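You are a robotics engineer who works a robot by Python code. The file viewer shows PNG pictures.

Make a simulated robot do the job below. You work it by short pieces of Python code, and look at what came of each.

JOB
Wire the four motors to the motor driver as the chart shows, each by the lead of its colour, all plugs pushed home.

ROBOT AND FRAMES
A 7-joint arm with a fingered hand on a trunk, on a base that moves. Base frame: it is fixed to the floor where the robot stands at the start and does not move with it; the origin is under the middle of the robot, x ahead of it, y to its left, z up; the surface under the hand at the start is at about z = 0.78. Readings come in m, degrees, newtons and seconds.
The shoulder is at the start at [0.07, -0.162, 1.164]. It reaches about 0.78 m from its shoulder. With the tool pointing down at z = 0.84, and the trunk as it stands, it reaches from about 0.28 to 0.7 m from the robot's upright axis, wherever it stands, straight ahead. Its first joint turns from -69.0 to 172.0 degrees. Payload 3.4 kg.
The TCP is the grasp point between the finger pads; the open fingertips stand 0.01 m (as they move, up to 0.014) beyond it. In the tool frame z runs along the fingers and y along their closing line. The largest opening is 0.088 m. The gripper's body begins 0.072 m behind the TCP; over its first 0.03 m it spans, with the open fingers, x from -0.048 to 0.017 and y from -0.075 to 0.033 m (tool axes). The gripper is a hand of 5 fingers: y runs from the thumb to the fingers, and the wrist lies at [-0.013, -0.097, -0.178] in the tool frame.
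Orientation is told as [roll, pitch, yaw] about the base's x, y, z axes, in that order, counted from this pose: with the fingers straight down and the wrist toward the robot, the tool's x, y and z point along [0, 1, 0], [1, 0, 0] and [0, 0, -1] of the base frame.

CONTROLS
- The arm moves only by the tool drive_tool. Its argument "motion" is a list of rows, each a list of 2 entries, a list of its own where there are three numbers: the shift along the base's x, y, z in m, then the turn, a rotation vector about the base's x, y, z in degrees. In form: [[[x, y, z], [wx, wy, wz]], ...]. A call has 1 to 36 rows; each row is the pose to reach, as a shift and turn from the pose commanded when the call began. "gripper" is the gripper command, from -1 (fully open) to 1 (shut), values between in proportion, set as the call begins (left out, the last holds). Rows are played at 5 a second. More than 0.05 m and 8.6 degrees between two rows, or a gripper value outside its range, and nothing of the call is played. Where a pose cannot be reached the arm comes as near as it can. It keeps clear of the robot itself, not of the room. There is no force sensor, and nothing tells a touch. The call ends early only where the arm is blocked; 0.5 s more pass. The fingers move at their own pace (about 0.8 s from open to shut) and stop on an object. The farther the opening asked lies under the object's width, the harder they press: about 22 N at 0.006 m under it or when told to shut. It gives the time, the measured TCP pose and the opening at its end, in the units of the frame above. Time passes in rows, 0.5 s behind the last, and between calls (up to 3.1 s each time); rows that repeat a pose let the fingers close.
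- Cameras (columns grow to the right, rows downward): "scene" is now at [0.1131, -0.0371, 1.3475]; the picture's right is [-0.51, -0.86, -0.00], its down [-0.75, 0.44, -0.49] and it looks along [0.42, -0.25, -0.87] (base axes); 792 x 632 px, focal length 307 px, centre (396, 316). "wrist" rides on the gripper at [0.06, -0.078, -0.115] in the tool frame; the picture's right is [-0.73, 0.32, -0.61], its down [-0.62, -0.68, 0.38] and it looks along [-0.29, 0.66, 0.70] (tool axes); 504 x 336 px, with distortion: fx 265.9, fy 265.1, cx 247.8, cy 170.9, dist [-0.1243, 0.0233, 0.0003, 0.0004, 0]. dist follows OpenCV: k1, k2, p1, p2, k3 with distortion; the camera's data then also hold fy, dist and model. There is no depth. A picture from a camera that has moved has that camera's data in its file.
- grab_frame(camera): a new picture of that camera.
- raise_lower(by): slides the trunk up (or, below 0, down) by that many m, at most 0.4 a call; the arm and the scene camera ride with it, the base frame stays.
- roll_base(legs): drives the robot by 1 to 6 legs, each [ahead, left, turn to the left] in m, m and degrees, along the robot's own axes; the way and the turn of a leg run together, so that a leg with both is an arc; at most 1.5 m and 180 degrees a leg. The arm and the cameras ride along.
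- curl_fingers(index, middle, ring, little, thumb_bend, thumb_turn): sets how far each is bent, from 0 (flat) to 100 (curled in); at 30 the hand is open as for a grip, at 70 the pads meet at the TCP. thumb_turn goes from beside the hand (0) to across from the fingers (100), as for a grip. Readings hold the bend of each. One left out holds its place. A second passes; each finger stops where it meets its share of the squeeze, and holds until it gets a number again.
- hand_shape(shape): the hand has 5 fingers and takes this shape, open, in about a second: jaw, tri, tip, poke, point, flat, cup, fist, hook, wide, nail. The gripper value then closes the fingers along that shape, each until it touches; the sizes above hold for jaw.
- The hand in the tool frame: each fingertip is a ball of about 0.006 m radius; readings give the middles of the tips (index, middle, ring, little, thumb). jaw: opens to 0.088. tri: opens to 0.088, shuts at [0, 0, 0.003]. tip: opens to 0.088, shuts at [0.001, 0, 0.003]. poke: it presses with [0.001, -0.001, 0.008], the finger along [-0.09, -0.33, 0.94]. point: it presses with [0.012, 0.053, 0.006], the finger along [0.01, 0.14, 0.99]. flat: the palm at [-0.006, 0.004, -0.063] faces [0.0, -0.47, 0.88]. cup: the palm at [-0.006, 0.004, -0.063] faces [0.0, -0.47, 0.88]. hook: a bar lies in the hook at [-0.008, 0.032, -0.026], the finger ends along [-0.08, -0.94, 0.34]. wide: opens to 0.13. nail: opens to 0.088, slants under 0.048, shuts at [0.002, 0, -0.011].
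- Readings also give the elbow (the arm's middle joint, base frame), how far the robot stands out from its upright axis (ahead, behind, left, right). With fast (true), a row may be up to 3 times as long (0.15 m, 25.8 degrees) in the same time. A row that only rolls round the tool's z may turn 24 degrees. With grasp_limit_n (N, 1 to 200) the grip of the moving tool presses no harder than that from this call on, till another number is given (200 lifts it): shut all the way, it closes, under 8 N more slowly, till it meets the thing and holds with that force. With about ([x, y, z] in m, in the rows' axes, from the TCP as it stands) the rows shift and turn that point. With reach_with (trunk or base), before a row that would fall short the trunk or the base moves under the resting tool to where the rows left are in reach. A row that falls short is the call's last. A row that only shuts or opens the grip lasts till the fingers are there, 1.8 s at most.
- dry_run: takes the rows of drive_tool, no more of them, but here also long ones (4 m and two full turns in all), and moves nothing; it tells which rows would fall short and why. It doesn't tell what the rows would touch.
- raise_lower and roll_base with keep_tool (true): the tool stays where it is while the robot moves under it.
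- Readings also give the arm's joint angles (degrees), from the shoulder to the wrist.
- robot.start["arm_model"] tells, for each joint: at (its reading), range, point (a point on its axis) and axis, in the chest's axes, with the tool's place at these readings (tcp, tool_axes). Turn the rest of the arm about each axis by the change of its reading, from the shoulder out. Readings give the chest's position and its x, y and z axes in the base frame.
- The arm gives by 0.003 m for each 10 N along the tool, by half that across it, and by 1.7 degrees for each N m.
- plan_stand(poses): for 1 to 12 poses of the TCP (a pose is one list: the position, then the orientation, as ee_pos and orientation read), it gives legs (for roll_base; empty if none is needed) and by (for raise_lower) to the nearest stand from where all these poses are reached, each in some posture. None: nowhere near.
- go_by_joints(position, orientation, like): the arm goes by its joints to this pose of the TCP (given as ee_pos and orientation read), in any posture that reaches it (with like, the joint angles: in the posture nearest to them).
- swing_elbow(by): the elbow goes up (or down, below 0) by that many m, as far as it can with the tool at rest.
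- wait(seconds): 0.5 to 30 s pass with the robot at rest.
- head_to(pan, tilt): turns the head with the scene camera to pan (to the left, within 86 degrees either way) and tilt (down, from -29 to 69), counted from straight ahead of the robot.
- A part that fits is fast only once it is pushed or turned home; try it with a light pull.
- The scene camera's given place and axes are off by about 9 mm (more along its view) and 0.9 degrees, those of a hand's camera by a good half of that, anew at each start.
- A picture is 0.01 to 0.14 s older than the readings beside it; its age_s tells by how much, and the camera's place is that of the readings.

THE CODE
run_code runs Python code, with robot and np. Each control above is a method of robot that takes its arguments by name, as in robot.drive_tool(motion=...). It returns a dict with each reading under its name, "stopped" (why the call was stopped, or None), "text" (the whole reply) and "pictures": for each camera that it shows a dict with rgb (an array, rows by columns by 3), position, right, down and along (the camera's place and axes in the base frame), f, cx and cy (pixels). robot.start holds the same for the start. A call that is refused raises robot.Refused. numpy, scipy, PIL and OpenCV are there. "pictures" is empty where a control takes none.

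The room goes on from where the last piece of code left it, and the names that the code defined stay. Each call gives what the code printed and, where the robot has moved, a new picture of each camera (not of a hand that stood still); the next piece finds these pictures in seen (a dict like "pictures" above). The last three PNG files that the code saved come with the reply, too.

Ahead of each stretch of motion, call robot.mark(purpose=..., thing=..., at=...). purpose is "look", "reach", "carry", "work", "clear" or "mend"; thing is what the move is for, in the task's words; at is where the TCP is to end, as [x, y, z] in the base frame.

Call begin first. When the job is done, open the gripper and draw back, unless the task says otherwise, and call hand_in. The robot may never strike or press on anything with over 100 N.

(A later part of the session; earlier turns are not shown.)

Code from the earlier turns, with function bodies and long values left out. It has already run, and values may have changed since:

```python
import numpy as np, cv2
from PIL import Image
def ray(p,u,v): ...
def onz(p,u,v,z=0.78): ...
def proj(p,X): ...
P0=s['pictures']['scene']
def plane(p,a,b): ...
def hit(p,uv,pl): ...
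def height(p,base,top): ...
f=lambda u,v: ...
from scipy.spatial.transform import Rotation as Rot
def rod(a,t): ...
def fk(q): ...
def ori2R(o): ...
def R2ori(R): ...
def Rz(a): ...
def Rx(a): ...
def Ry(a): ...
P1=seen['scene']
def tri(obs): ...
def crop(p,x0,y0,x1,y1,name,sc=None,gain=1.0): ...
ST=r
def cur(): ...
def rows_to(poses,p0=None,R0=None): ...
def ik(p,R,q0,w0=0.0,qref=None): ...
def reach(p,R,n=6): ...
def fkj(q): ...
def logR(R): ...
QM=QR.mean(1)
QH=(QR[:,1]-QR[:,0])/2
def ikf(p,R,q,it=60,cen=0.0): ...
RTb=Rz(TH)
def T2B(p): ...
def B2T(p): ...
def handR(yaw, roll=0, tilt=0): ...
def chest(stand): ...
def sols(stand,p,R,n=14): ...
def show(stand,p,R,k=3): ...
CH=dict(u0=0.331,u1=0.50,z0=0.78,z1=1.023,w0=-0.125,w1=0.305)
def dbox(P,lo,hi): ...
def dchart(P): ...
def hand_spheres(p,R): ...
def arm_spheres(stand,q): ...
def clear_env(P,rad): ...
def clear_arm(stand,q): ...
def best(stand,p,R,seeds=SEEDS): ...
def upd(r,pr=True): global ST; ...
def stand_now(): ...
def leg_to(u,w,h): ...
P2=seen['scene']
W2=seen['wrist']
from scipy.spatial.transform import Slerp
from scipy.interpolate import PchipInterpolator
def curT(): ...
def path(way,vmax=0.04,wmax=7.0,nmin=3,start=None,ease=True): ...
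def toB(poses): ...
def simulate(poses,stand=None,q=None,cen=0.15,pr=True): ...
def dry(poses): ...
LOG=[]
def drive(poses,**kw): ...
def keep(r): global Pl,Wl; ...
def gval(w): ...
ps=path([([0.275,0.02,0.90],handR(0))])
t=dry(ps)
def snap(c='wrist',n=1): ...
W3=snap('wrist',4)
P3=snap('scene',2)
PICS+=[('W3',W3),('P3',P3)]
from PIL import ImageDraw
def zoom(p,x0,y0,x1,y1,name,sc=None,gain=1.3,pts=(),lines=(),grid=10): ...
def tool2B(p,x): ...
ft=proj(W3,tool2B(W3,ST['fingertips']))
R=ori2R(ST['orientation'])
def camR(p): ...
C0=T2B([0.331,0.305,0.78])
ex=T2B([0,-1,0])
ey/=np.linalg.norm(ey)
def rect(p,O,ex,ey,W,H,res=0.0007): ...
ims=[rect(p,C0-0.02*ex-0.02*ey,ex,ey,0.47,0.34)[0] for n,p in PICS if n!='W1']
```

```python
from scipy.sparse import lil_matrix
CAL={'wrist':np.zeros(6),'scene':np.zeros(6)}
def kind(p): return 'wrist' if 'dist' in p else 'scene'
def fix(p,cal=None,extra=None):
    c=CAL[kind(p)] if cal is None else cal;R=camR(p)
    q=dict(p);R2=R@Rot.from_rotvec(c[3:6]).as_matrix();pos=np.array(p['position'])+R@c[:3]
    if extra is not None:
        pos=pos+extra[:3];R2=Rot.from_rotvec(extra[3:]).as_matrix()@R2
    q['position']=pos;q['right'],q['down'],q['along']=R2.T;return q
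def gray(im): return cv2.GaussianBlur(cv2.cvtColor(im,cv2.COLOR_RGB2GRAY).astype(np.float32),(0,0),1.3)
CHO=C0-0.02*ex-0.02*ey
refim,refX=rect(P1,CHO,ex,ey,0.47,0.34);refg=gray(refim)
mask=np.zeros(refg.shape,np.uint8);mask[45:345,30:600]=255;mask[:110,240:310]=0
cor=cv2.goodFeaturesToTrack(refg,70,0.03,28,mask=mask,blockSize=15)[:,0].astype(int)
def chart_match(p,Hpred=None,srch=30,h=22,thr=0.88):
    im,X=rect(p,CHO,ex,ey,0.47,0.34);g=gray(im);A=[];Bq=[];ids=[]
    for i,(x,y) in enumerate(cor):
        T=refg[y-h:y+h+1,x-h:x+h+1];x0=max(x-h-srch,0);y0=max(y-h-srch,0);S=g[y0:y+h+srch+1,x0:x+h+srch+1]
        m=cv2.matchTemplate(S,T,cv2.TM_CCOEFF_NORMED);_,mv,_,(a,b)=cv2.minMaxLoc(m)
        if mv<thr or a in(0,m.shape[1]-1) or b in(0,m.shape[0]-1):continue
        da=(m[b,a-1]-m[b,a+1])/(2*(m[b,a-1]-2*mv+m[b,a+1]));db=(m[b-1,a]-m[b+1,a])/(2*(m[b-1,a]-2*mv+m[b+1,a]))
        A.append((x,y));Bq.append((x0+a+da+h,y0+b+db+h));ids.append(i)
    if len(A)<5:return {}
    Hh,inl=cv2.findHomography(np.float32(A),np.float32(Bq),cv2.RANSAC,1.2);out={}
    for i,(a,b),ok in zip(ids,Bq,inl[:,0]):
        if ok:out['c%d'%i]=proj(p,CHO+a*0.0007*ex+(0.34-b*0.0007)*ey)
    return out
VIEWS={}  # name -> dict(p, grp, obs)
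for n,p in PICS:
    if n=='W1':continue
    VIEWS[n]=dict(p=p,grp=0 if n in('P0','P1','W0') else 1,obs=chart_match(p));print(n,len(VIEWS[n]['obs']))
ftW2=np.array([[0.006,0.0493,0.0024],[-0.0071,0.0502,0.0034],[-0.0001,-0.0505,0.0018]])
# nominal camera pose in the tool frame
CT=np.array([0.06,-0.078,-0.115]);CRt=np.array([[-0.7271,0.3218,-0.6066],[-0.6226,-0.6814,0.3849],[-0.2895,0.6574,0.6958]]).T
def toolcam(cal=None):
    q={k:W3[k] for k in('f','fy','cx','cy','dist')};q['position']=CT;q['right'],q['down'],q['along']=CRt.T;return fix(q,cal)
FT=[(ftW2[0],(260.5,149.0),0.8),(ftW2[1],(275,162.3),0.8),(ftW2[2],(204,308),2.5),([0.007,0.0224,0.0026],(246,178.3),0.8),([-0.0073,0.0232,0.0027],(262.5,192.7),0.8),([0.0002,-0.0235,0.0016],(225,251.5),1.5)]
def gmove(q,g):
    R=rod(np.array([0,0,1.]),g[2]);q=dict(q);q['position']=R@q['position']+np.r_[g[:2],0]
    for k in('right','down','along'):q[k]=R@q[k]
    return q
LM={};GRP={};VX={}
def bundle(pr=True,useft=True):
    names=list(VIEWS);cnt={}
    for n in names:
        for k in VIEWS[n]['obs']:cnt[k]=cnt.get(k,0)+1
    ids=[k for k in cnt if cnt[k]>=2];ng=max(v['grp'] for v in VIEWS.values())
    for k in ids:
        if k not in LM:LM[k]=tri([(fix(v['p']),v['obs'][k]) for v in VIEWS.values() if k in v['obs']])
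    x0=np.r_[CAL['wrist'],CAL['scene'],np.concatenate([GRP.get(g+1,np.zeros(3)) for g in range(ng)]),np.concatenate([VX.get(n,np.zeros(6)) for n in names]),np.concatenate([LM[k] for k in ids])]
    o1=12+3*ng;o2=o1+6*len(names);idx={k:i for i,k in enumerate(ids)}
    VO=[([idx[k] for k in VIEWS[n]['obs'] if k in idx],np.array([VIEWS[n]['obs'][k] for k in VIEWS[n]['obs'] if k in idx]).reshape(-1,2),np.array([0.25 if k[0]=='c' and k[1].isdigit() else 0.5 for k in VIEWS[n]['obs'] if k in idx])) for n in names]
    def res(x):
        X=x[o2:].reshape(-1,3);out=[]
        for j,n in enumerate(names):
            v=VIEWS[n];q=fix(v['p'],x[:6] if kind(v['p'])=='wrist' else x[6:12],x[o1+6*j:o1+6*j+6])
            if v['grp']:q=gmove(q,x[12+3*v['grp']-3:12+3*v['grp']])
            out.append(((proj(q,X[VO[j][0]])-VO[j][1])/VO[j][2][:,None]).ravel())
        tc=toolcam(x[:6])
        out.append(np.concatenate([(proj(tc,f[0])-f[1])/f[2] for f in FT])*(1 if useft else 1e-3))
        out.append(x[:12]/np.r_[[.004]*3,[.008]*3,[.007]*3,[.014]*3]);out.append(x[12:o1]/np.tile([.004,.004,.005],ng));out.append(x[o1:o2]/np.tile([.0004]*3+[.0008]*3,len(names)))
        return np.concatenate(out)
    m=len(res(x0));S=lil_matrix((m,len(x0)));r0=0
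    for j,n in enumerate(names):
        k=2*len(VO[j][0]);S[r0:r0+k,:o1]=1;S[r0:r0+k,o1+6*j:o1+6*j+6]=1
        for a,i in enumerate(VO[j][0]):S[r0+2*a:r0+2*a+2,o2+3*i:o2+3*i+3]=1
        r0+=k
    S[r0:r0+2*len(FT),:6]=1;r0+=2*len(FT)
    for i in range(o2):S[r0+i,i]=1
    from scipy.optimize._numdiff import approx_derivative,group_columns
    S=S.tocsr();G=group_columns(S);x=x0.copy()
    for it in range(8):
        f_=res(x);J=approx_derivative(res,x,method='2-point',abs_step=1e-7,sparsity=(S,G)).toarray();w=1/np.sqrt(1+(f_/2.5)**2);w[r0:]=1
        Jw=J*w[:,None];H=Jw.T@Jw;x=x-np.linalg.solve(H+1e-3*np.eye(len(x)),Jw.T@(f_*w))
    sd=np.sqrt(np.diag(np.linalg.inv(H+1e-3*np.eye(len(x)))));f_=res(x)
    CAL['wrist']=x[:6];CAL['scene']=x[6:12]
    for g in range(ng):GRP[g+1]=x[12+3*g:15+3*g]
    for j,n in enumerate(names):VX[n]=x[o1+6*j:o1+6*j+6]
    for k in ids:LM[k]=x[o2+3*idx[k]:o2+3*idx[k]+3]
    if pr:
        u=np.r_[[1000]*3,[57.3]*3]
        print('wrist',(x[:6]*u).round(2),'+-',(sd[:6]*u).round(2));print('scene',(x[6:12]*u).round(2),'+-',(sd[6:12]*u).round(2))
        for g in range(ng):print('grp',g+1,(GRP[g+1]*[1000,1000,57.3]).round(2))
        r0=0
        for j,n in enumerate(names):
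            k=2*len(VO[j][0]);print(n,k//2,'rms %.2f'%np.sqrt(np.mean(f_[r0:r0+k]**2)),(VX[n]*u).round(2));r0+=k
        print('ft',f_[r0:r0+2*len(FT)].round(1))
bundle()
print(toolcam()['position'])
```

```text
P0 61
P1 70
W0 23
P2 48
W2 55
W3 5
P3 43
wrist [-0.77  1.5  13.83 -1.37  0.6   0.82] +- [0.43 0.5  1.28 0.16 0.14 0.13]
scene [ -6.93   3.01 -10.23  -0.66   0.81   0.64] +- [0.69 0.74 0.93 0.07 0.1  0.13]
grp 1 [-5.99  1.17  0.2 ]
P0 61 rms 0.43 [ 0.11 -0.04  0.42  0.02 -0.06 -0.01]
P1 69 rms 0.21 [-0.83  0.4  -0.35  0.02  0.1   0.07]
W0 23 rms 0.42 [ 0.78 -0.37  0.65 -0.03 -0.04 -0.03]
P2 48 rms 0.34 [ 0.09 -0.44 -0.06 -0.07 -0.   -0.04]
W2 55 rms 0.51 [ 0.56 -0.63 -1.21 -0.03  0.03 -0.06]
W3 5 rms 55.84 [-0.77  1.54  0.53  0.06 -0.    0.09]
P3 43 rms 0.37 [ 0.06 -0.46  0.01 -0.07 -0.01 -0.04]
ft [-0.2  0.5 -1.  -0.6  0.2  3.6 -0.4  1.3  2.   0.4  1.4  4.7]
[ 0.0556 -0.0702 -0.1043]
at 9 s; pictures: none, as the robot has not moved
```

```python
VIEWS['W3']['obs']={};LM.clear();VX.clear();CAL['wrist'][:]=0;CAL['scene'][:]=0;GRP.clear();bundle()
def full(n):
    v=VIEWS[n];q=fix(v['p'],None,VX.get(n))
    return gmove(q,GRP[v['grp']]) if v['grp'] in GRP else q
X=np.array([LM[k] for k in LM]);c=X.mean(0);nrm=np.linalg.svd(X-c)[2][2];nrm*=np.sign(nrm[2]);print('chart normal',B2T(nrm),'resid',np.std((X-c)@nrm))
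ex=np.cross([0,0,1],nrm);ex/=np.linalg.norm(ex);ex*=-np.sign(ex[1]);ey=np.cross(nrm,ex);ey*=np.sign(ey[2]);print(np.degrees(np.arctan2(ex[0],-ex[1])),B2T(ey))
CHO=CHO-nrm*((CHO-c)@nrm)
refim,refX=rect(full('P1'),CHO,ex,ey,0.47,0.34);refg=gray(refim)
mask=np.zeros(refg.shape,np.uint8);mask[55:365,40:615]=255;mask[:125,250:320]=0
cor=cv2.goodFeaturesToTrack(refg,80,0.03,24,mask=mask,blockSize=15)[:,0].astype(int)
for n in VIEWS: VIEWS[n]['obs']=chart_match(full(n),srch=14,h=18)
LM.clear();bundle();print(toolcam()['position'])
ims=[rect(full(n),CHO,ex,ey,0.47,0.34)[0] for n in ('P1','W3')]
Image.fromarray(np.hstack(ims)).save('a.png')
```

```text
wrist [ 1.46  3.26  7.03 -0.82 -0.28 -0.12] +- [0.51 0.52 1.21 0.17 0.16 0.14]
scene [ -7.22   2.97 -11.41  -0.6   -0.15  -0.24] +- [0.7  0.74 0.88 0.07 0.12 0.13]
grp 1 [-0.14  0.15 -0.09]
P0 61 rms 0.18 [-0.02 -0.05 -0.   -0.    0.01  0.  ]
P1 69 rms 0.21 [-0.01 -0.07  0.09  0.    0.01 -0.01]
W0 23 rms 0.33 [ 0.03  0.11  0.29  0.   -0.01  0.01]
P2 48 rms 0.19 [ 0.02  0.05 -0.05 -0.   -0.    0.01]
W2 55 rms 0.22 [-0.03 -0.11 -0.32 -0.01  0.02 -0.01]
numpy/_core/fromnumeric.py:3860: RuntimeWarning: Mean of empty slice.
  return _methods._mean(a, axis=axis, dtype=dtype,
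numpy/_core/_methods.py:144: RuntimeWarning: invalid value encountered in scalar divide
  ret = ret.dtype.type(ret / rcount)
W3 0 rms nan [0. 0. 0. 0. 0. 0.]
P3 43 rms 0.20 [ 0.    0.06 -0.01  0.   -0.    0.  ]
ft [ 0.2  1.3 -1.3 -0.  -0.4 -0.6 -0.3 -0.1  1.  -1.2  0.7  0.7]
chart normal [-0.8663 -0.0134  0.4993] resid 0.0005067869665431067
8.283655572803447 [0.4993 0.0077 0.8664]
wrist [ 0.77  2.97  7.18 -0.92 -0.03  0.01] +- [0.38 0.39 1.06 0.11 0.11 0.11]
scene [ -7.76   2.64 -11.64  -0.61   0.06  -0.14] +- [0.61 0.66 0.85 0.06 0.09 0.11]
grp 1 [-0.86  0.65 -0.05]
P0 70 rms 0.09 [-0.01  0.06  0.15  0.01  0.   -0.01]
P1 80 rms 0.10 [-0.11 -0.02 -0.14 -0.    0.03  0.  ]
W0 44 rms 0.12 [ 0.13 -0.04  0.57 -0.01 -0.02  0.01]
P2 54 rms 0.10 [ 0.07 -0.05  0.01 -0.02 -0.01  0.  ]
W2 68 rms 0.11 [ 0.1  -0.31 -0.51 -0.03  0.02 -0.02]
W3 13 rms 0.15 [-0.22  0.41 -0.1   0.04  0.01 -0.  ]
P3 52 rms 0.10 [ 0.05 -0.05  0.02 -0.01 -0.01 -0.  ]
ft [ 0.1  1.2 -1.4 -0.1 -0.1 -0.4 -0.3  0.   1.1 -1.2  1.   0.8]
[ 0.0555 -0.075  -0.1093]
at 9 s; pictures: a.png
```

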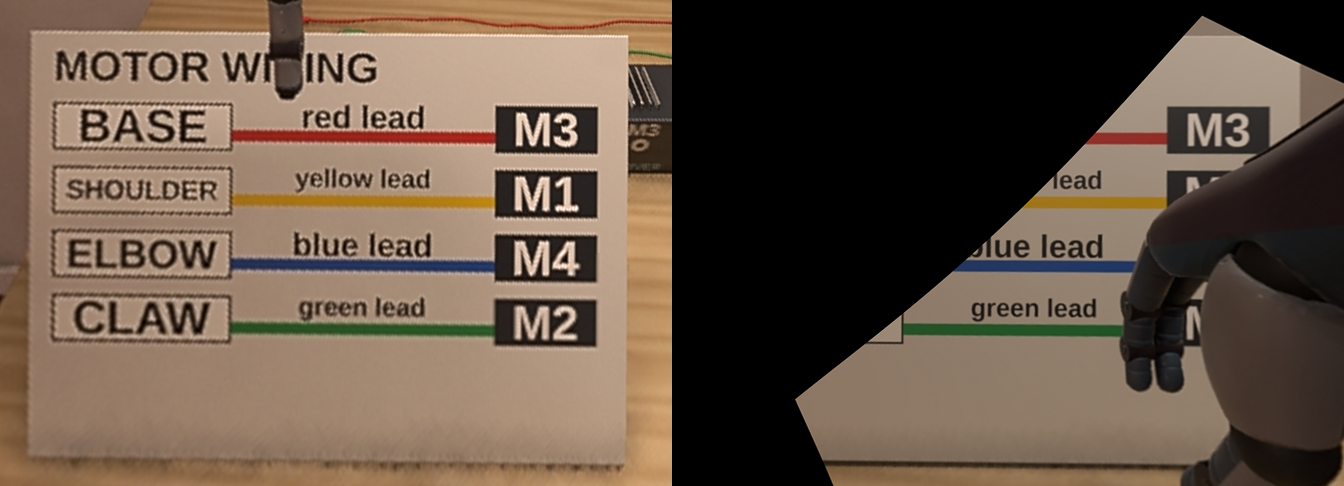

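```python
X=np.array([LM[k] for k in LM]);c=X.mean(0);nrm=np.linalg.svd(X-c)[2][2];nrm*=np.sign(nrm[2]);print('chart normal',B2T(nrm),'resid',np.std((X-c)@nrm))
F1=full('P1');pl=(nrm,nrm@c)
for n,(a,b) in dict(TL=(31,31),TR=(628.5,36),BL=(28.5,456),BR=(625,461)).items():
    Xo=refX[int(b),int(a)];uv=proj(fix(P1,np.r_[np.array([-7.22,2.97,-11.41])/1000,np.radians([-0.6,-0.15,-0.24])]),Xo);print(n,B2T(hit(F1,uv,pl)))
zoom(W2,160,222,200,256,'a.png',grid=5);zoom(P3,322,368,352,392,'b.png',grid=5);zoom(P1,460,445,500,478,'c.png',grid=5)
```

```text
chart normal [-0.8662 -0.0067  0.4996] resid 0.00019765396609696477
TL [0.4677 0.3054 1.0458]
TR [ 0.47   -0.1139  1.0442]
BL [0.3185 0.3053 0.7872]
BR [ 0.3212 -0.1138  0.7862]
at 9 s; pictures: a.png, b.png, c.png
```

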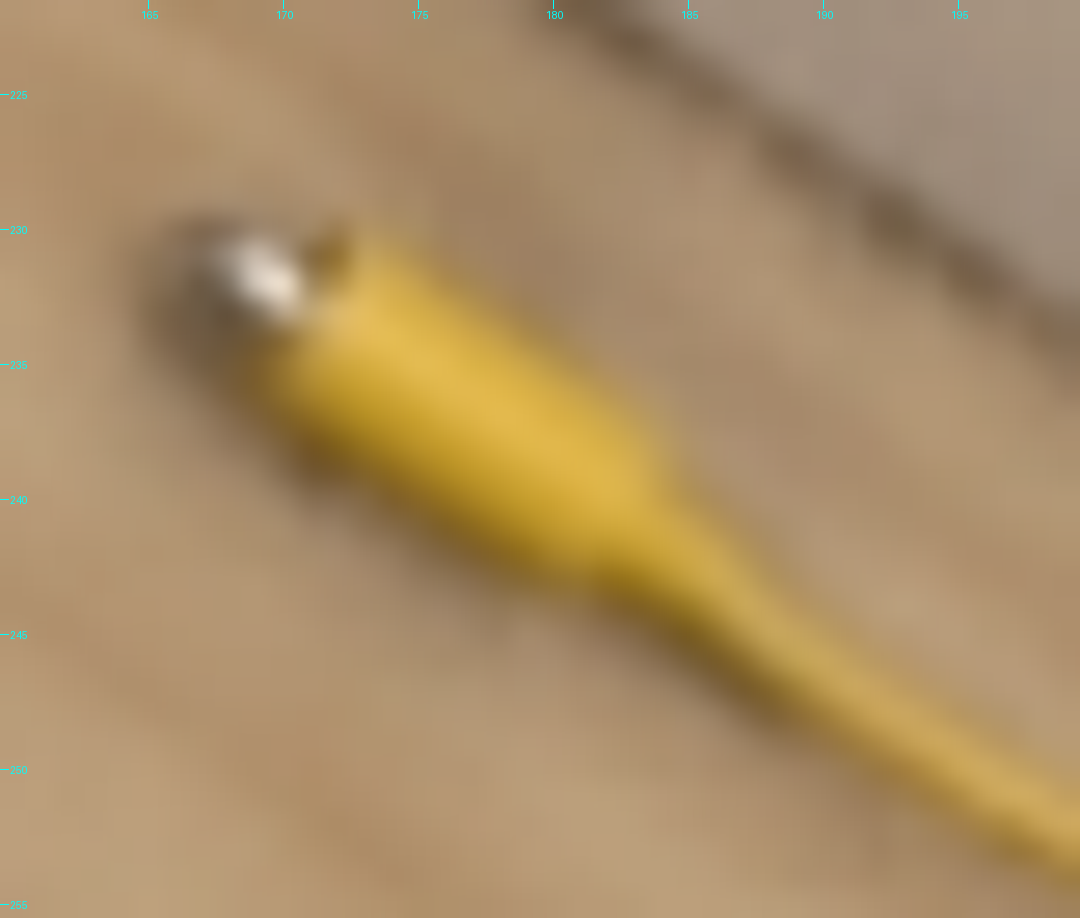

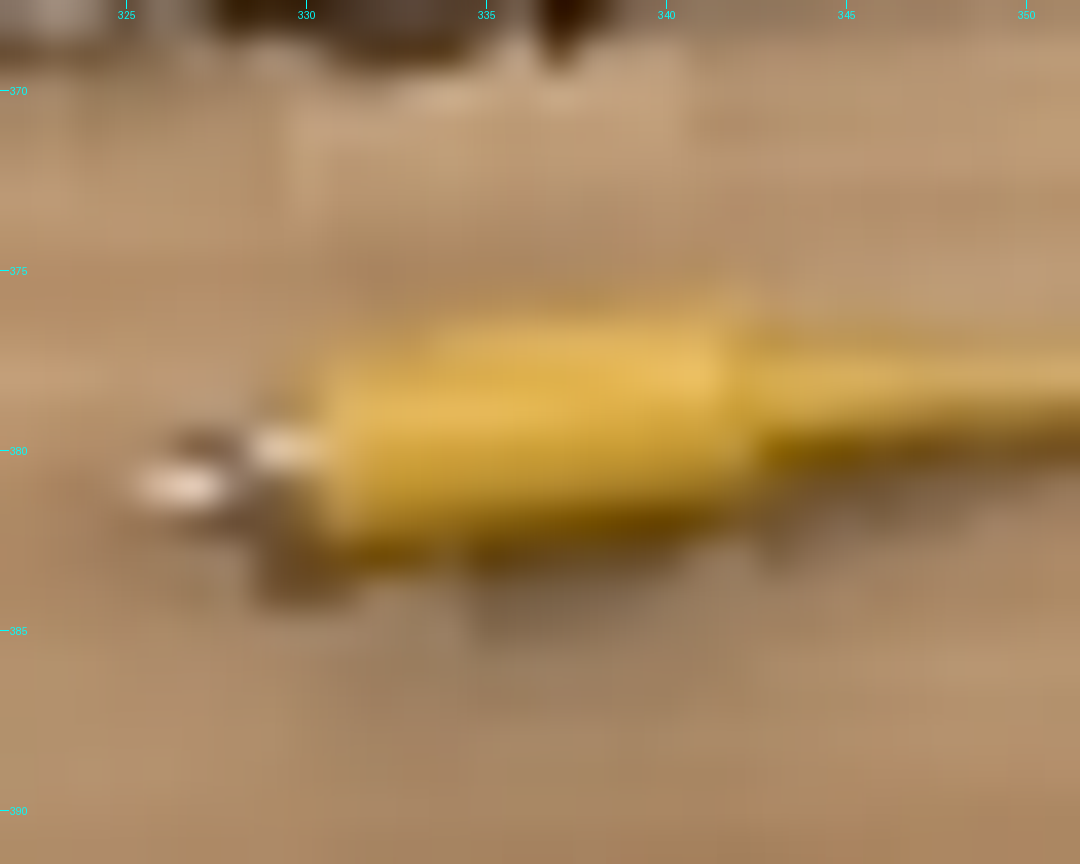

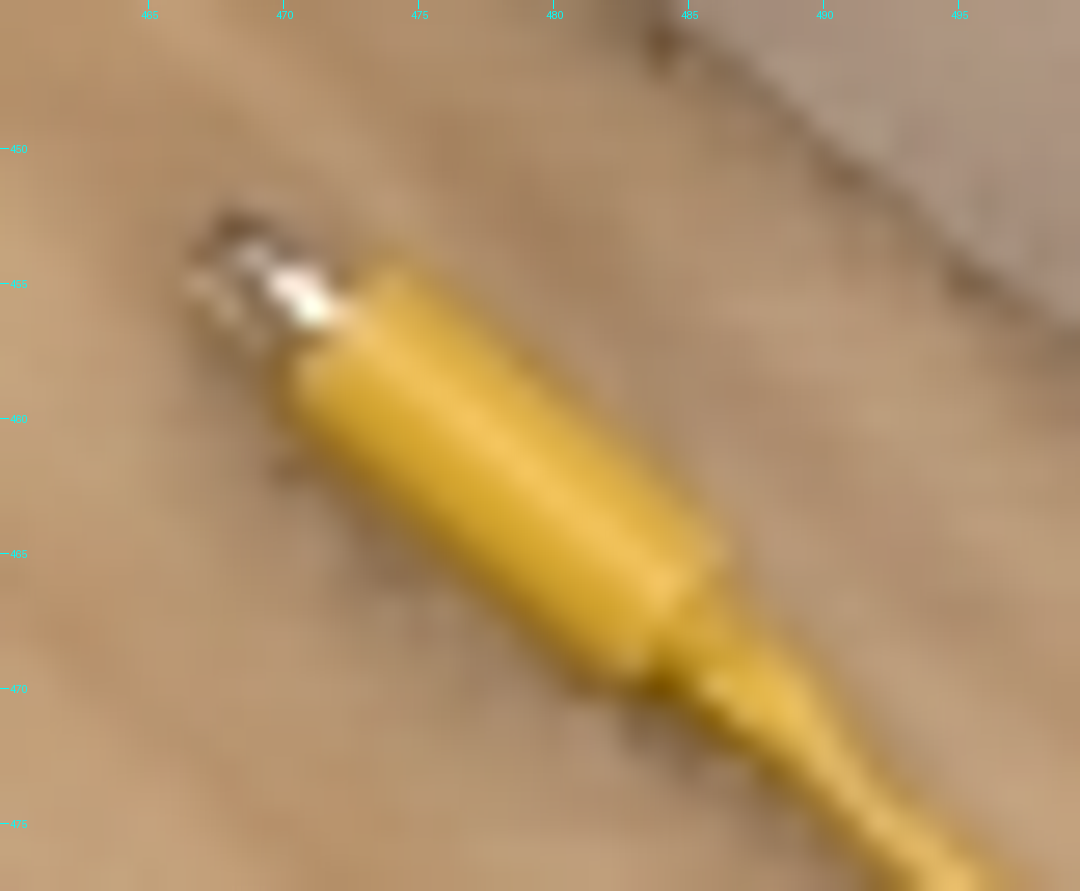

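```python
CH.update(u0=0.320,u1=0.471,z0=0.786,z1=1.045,w0=-0.115,w1=0.306)
fr=tri([(full('W3'),(154,222)),(full('W2'),(171.3,232.8)),(full('P3'),(330,380.6)),(full('P1'),(472,456.8))])
re=tri([(full('W3'),(178.2,238.4)),(full('W2'),(182.3,240.4)),(full('P3'),(342.3,379.3)),(full('P1'),(484.3,467.6))])
print(B2T(fr),B2T(re),np.linalg.norm(fr-re))
for n in('W3','W2','P3','P1'):print(n,proj(full(n),fr),proj(full(n),re))
z=(fr[2]+re[2])/2;F=full('W3')
for n,uv in dict(f=(154,222),r=(178.2,238.4),tip=(145.3,216.8),relief=(189,246.5),c1=(158,216.3),c2=(150,227.7)).items():print(n,B2T(onz(F,*uv,z)))
_,d1=ray(F,170,224.3);_,d2=ray(F,162,236.2);print('dia',np.arccos(d1@d2)*np.linalg.norm((fr+re)/2-F['position']))
_,d1=ray(F,151.5,216.2);_,d2=ray(F,147.5,222.2);print('pin',np.arccos(d1@d2)*np.linalg.norm(fr-F['position']))
# chart bottom edge on the table
print(B2T(hit(F,(130,164.8),pl)),B2T(hit(F,(220,232),pl)))
```

```text
[0.286  0.0389 0.7883] [0.2865 0.0131 0.7868] 0.025763930224078413
W3 [154.3143 221.7712] [177.9374 238.1172]
W2 [170.8934 233.036 ] [182.0873 240.7089]
P3 [330.2918 380.1508] [342.5122 378.8741]
P1 [471.6486 456.8268] [484.1184 467.6338]
f [0.286  0.0389 0.7876]
r [0.2861 0.013  0.7876]
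tip [0.2853 0.0475 0.7876]
relief [0.2855 0.0006 0.7876]
c1 [0.2923 0.0387 0.7876]
c2 [0.2798 0.039  0.7876]
dia 0.012107022184119798
pin 0.005967444645888402
[0.3182 0.0849 0.7836] [ 0.3182 -0.023   0.7822]
at 9 s; pictures: none, as the robot has not moved
```

```python
U_,_,V_=np.linalg.svd(CRt);CRt=U_@V_
def tcp_of(p):
    R=camR(p)@CRt.T;return np.array(p['position'])-R@CT,R
def look(n=3,scene=False):
    global Wl,Pl
    Wl=snap('wrist',n)
    if scene:Pl=snap('scene',2)
    p,R=cur();print('tcpT',B2T(p),'hand',hand_angles(RTb.T@R).round(2));return Wl
def hand_angles(R):
    # heading of tool x, its pitch up, and roll
    x=R[:,0];yaw=np.degrees(np.arctan2(x[1],x[0]))-90;tilt=np.degrees(np.arcsin(x[2]));M=handR(yaw,0,tilt).T@R
    return np.array([yaw,np.degrees(np.arctan2(M[2,1],M[1,1])),tilt])
def cur():
    if Wl['st']['time_s']==ST['time_s']: return tcp_of(Wl)
    return np.array(ST['ee_pos']),ori2R(ST['orientation'])
Wl=W3
LB,RB,LP,RP=0.026,0.006,0.009,0.00275
def plug_lines(p,fr,ax,col=(0,255,255)):
    ax=ax/np.linalg.norm(ax);v=fr-p['position'];n=np.cross(ax,v);n/=np.linalg.norm(n);m=np.cross(ax,n);t=np.linspace(0,2*np.pi,25)[:,None];C=np.cos(t)*n+np.sin(t)*m
    L=[fr+RB*C,fr-LB*ax+RB*C,fr+LP*ax+RP*C]+[np.array([fr+sg*RB*n,fr-LB*ax+sg*RB*n]) for sg in(1,-1)]+[np.array([fr+sg*RP*n,fr+LP*ax+sg*RP*n]) for sg in(1,-1)]
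    return [(list(proj(p,l)),col) for l in L]
yfr=T2B([0.286,0.039,0.7876]);yax=T2B([-0.01,1,0])
G=np.array([0.2862,0.0225,0.7925]);RG=handR(0.5,0,6)
ps=path([(G+[-0.003,0,0.035],RG),(G,RG)],vmax=0.025);simulate(ps);dry(ps)
r=drive(ps,gripper=gval(0.025));print(r['fingertips']);W4=look(4)
F=fix(W4);zoom(W4,190,160,290,260,'a.png',lines=plug_lines(F,yfr,yax),pts=list(proj(toolcam(),np.array(ST['fingertips']))))
```

```text
sim n 7 err 0.0000 marg 13 {'a_chart': 0.154, 'a_table': 0.142, 'a_wall': 0.652, 'a_dev': 0.344, 'a_self': 0.032, 'h_chart': 0.013, 'h_table': 0.021, 'h_wall': 0.572, 'h_dev': 0.246} q [  81.    9. -120.   99. -147.   66.  -63.]
dry: every row is in reach
t 11.1 stop None T [0.287  0.0232 0.7949] ori [6.1, 0.1, 7.7] w 0.0261 q [82.0, 7.9, -121.4, 98.1, -146.2, 65.1, -61.7] elbT [ 0.186 -0.228  1.107] base [-0.174, -0.0755, 7.8] chest 1.1664
[[0.0071, 0.0176, 0.0031], [-0.007, 0.0188, 0.0028], [-0.0215, -0.0058, -0.0461], [-0.0308, -0.0069, -0.0504], [0.0004, -0.0183, 0.0019]]
tcpT [0.2854 0.0221 0.7938] hand [0.46 0.09 5.99]
at 11 s; pictures: scene, wrist, a.png
```

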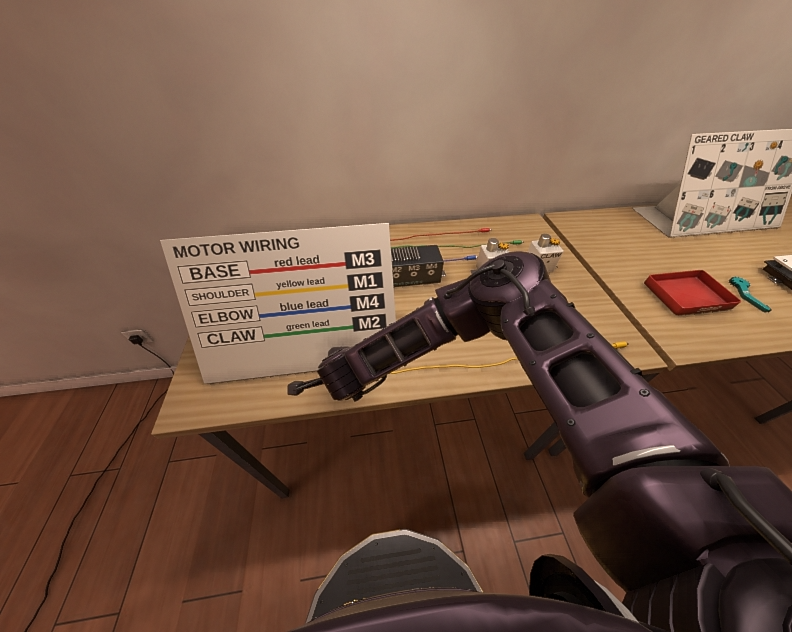

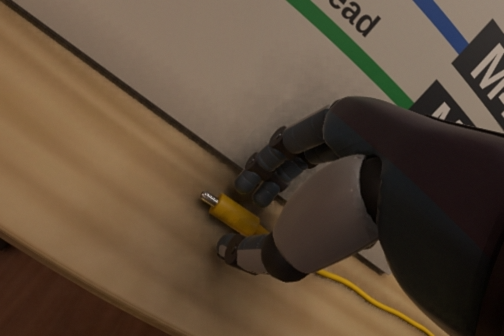

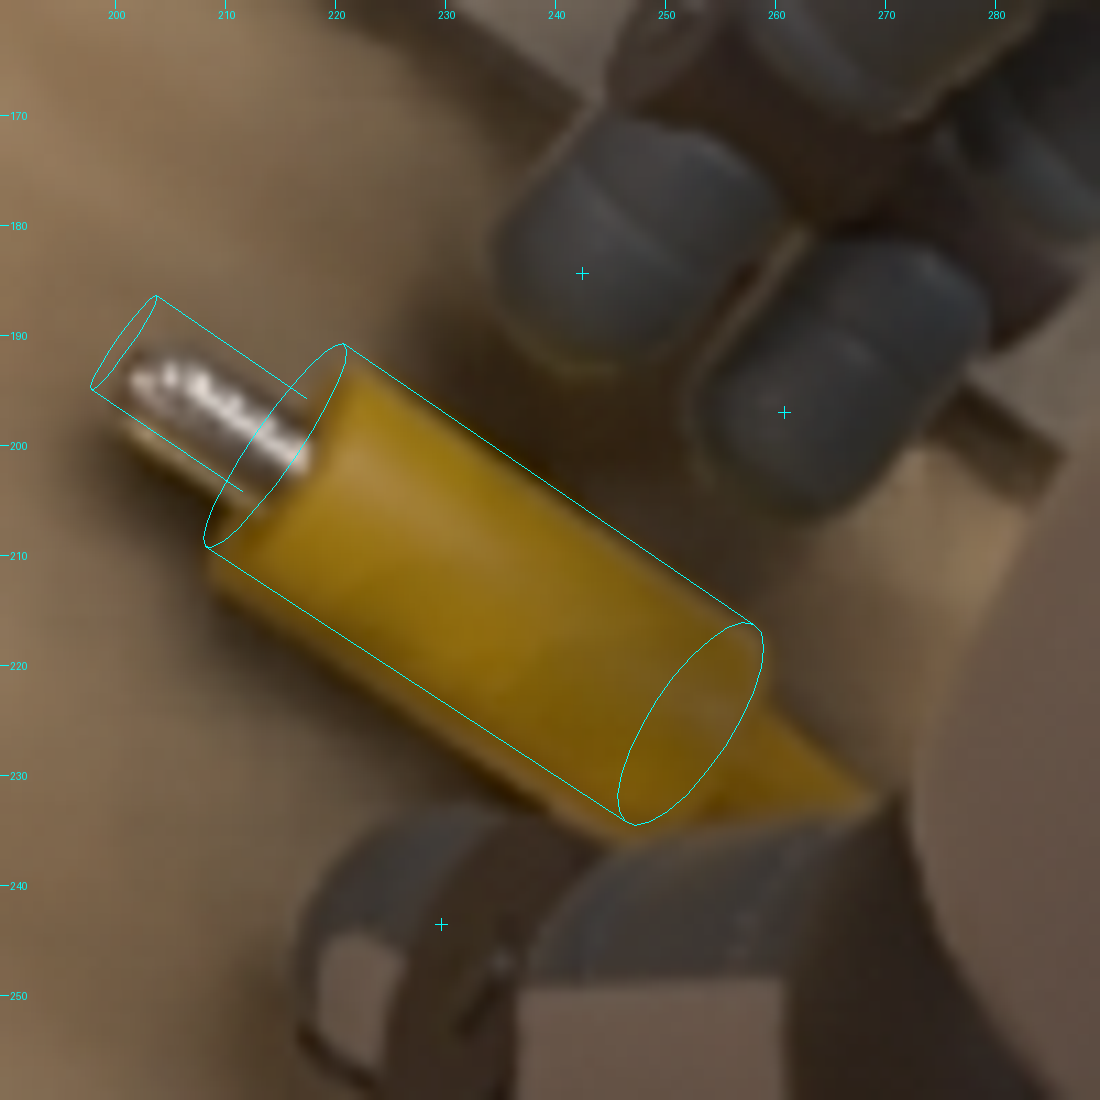

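```python
def addview(n,p,grp,obs=None,chart=True):
    VIEWS[n]=dict(p=p,grp=grp,obs={})
    if chart:VIEWS[n]['obs']=chart_match(full(n),srch=12,h=18)
    VIEWS[n]['obs'].update({k:np.array(v,float) for k,v in (obs or {}).items()})
def addobs(n,**o): VIEWS[n]['obs'].update({k:np.array(v,float) for k,v in o.items()})
addview('W4',W4,1,dict(yf=(215.8,202.8),yr=(253.6,227.2)));print(len(VIEWS['W4']['obs']))
addobs('W3',yf=(154,222),yr=(178.2,238.4));addobs('W2',yf=(171.3,232.8),yr=(182.3,240.4));addobs('P3',yf=(330,380.6),yr=(342.3,379.3));addobs('P1',yf=(472,456.8),yr=(484.3,467.6))
FT+=[([0.0071,0.0176,0.0031],(243,184),0.8),([-0.007,0.0188,0.0028],(262,197),0.8)]
bundle();print(B2T(LM['yf']),B2T(LM['yr']),toolcam()['position'])
F=full('W4');p,R=tcp_of(W4);g=GRP[1];
F0=fix(W4)
for z in (0.7845,0.786,0.7875):
    a=onz(F0,215.8,202.8,z);b=onz(F0,253.6,227.2,z);print(z,B2T(a),B2T(b),np.linalg.norm(a-b),'tool',R.T@(a-p),R.T@(b-p))
    a=onz(fix(W3),154,222,z);b=onz(fix(W3),178.2,238.4,z);print('   W3',B2T(a),B2T(b),np.linalg.norm(a-b))
```

```text
2
wrist [ 0.48  2.73  7.81 -1.04  0.01  0.04] +- [0.33 0.34 1.02 0.1  0.1  0.11]
scene [ -7.8    2.85 -11.2   -0.63   0.11  -0.09] +- [0.6  0.65 0.83 0.06 0.08 0.11]
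grp 1 [-0.91  0.78 -0.04]
P0 70 rms 0.10 [ 0.03  0.06  0.15  0.   -0.   -0.01]
P1 82 rms 0.12 [-0.13  0.03 -0.17  0.01  0.04 -0.  ]
W0 44 rms 0.12 [ 0.1  -0.1   0.48 -0.02 -0.02  0.02]
P2 54 rms 0.10 [ 0.03 -0.07  0.03 -0.02 -0.01  0.  ]
W2 70 rms 0.18 [ 0.02 -0.28 -0.44 -0.02  0.02 -0.01]
W3 15 rms 0.17 [-0.44  0.09 -0.2   0.03  0.02 -0.02]
P3 54 rms 0.19 [ 0.02 -0.09  0.02 -0.02 -0.01  0.  ]
W4 2 rms 0.35 [ 0.36  0.37  0.14  0.01 -0.01  0.01]
ft [ 0.4  0.9 -1.  -0.4  0.1 -0.1  0.1 -0.1  1.5 -1.2  1.2  1.1 -0.3  0.4 -1.1 -0. ]
[0.2867 0.0381 0.7846] [0.2859 0.0127 0.7868] [ 0.0557 -0.0746 -0.1088]
0.7845 [0.2869 0.037  0.7845] [0.2875 0.0106 0.7845] 0.026415794028752923 tool [0.0138 0.0015 0.0108] [-0.0124  0.002   0.008 ]
   W3 [0.2881 0.0372 0.7845] [0.2883 0.0111 0.7845] 0.02614471740803714
0.786 [0.2859 0.0374 0.786 ] [0.2866 0.0113 0.786 ] 0.026094677056950146 tool [0.0143 0.0006 0.0093] [-0.0116  0.0011  0.0066]
   W3 [0.2875 0.0375 0.786 ] [0.2877 0.0115 0.786 ] 0.02596972581464943
0.7875 [0.285  0.0377 0.7875] [0.2857 0.012  0.7875] 0.025773560085147373 tool [ 0.0148 -0.0003  0.0078] [-0.0108  0.0001  0.0052]
   W3 [0.2869 0.0377 0.7875] [0.2871 0.0119 0.7875] 0.02579473422126175
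at 11 s; pictures: none, as the robot has not moved
```

```python
def nudge(d,rot=(0,0,0),n=2,**kw):
    d=T2B(d);rot=T2B(rot)
    rows=[[list(map(float,d*(i+1)/n)),list(map(float,rot*(i+1)/n))] for i in range(n)]
    return upd(robot.drive_tool(motion=rows,**kw))
nudge([0.0008,-0.0014,-0.0038],n=1)
r=nudge([0,0,0],n=1,gripper=1.0);print(r['fingertips'],r['bend'])
W5=look(4)
zoom(W5,190,160,290,260,'a.png',lines=plug_lines(fix(W5),T2B([0.2859,0.0374,0.786]),T2B([-0.025,1,0])),pts=list(proj(toolcam(),np.array(ST['fingertips']))))
```

```text
t 11.6 stop None T [0.2872 0.0221 0.7903] ori [6.1, 0.0, 7.8] w 0.0261 q [81.7, 8.0, -121.7, 97.8, -146.7, 64.8, -61.5] elbT [ 0.186 -0.231  1.109] base [-0.174, -0.0755, 7.8] chest 1.1664
t 14.0 stop None T [0.287  0.0228 0.7927] ori [6.1, -0.1, 7.7] w 0.0077 q [81.7, 8.0, -121.7, 97.8, -146.7, 64.9, -61.5] elbT [ 0.187 -0.233  1.109] base [-0.174, -0.0755, 7.8] chest 1.1664
[[0.0076, 0.0081, 0.0028], [-0.0081, 0.0087, 0.003], [-0.0206, -0.0047, -0.0541], [-0.032, -0.0065, -0.0582], [0.001, -0.0095, 0.0018]] [68.0, 68.0, 100.0, 100.0, 65.0, 100.0]
tcpT [0.2868 0.0209 0.7906] hand [0.39 0.   6.05]
at 14 s; pictures: scene, wrist, a.png
```

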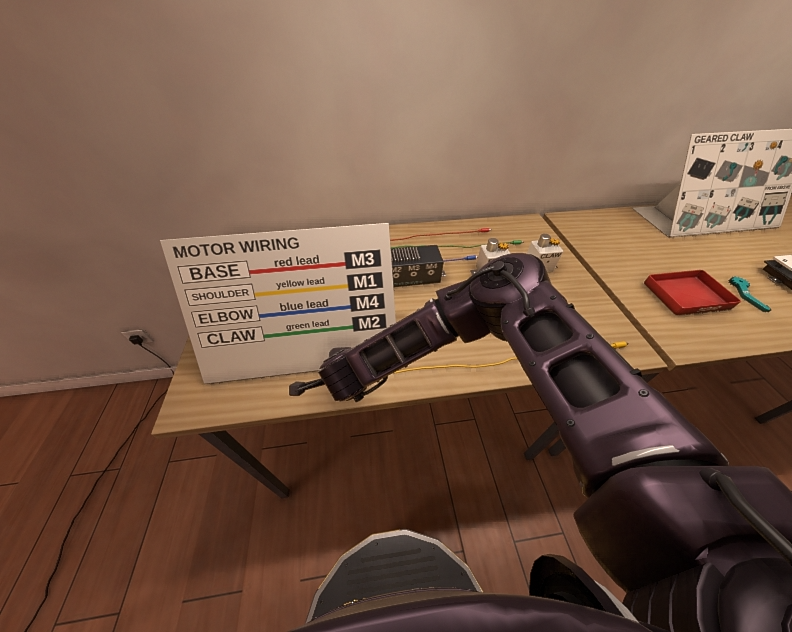

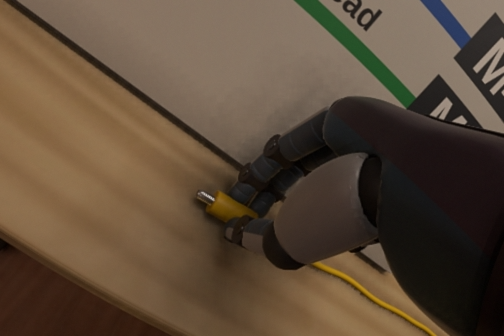

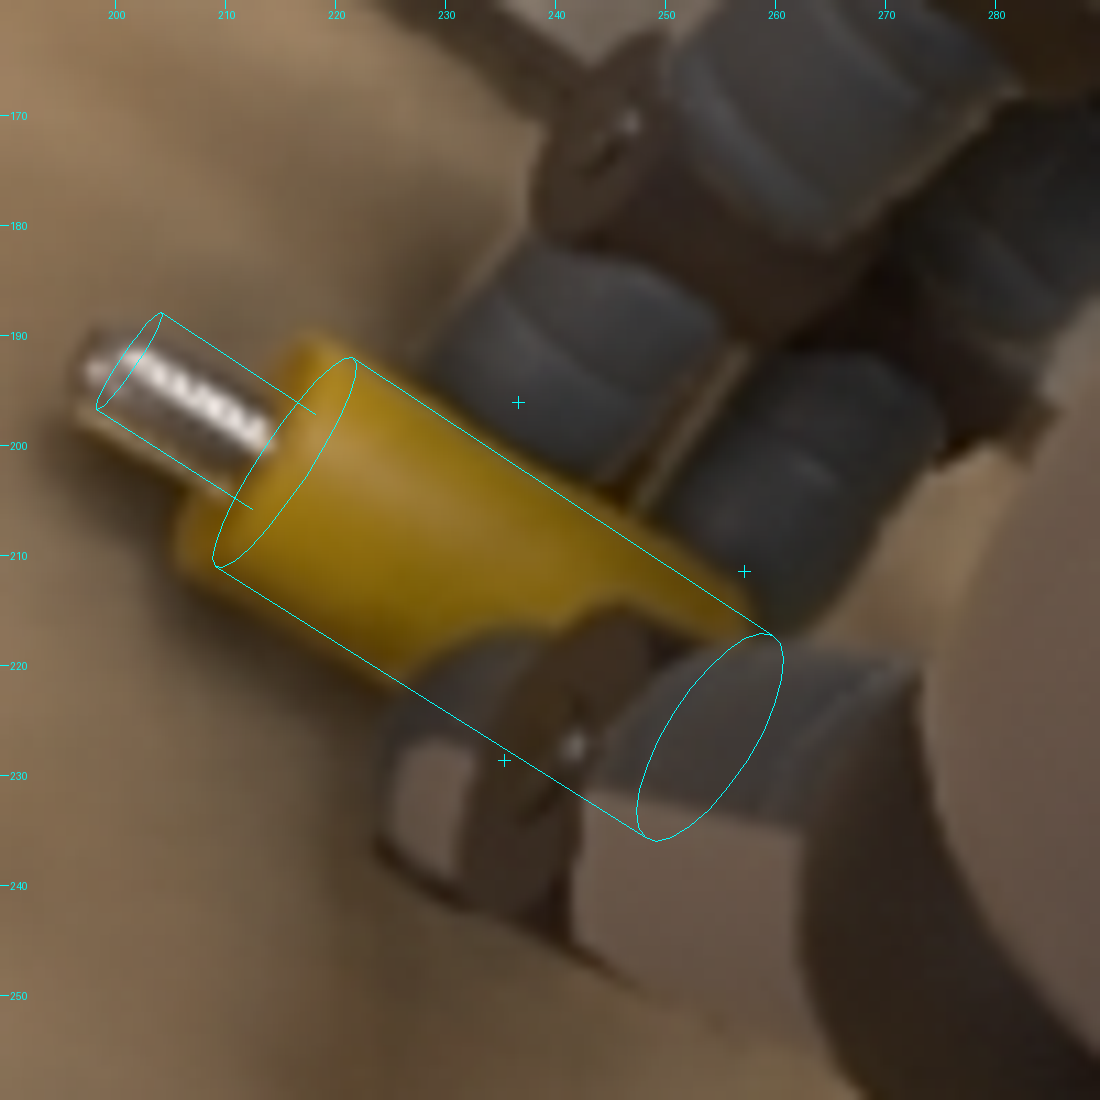

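```python
P5=snap('scene',4);addview('P5',P5,1)
zoom(P5,385,222,575,295,'a.png',sc=8);zoom(P0,285,145,470,280,'b.png',sc=8);zoom(P1,650,380,792,510,'c.png',sc=8)
```

```text
at 14 s; pictures: a.png, b.png, c.png
```

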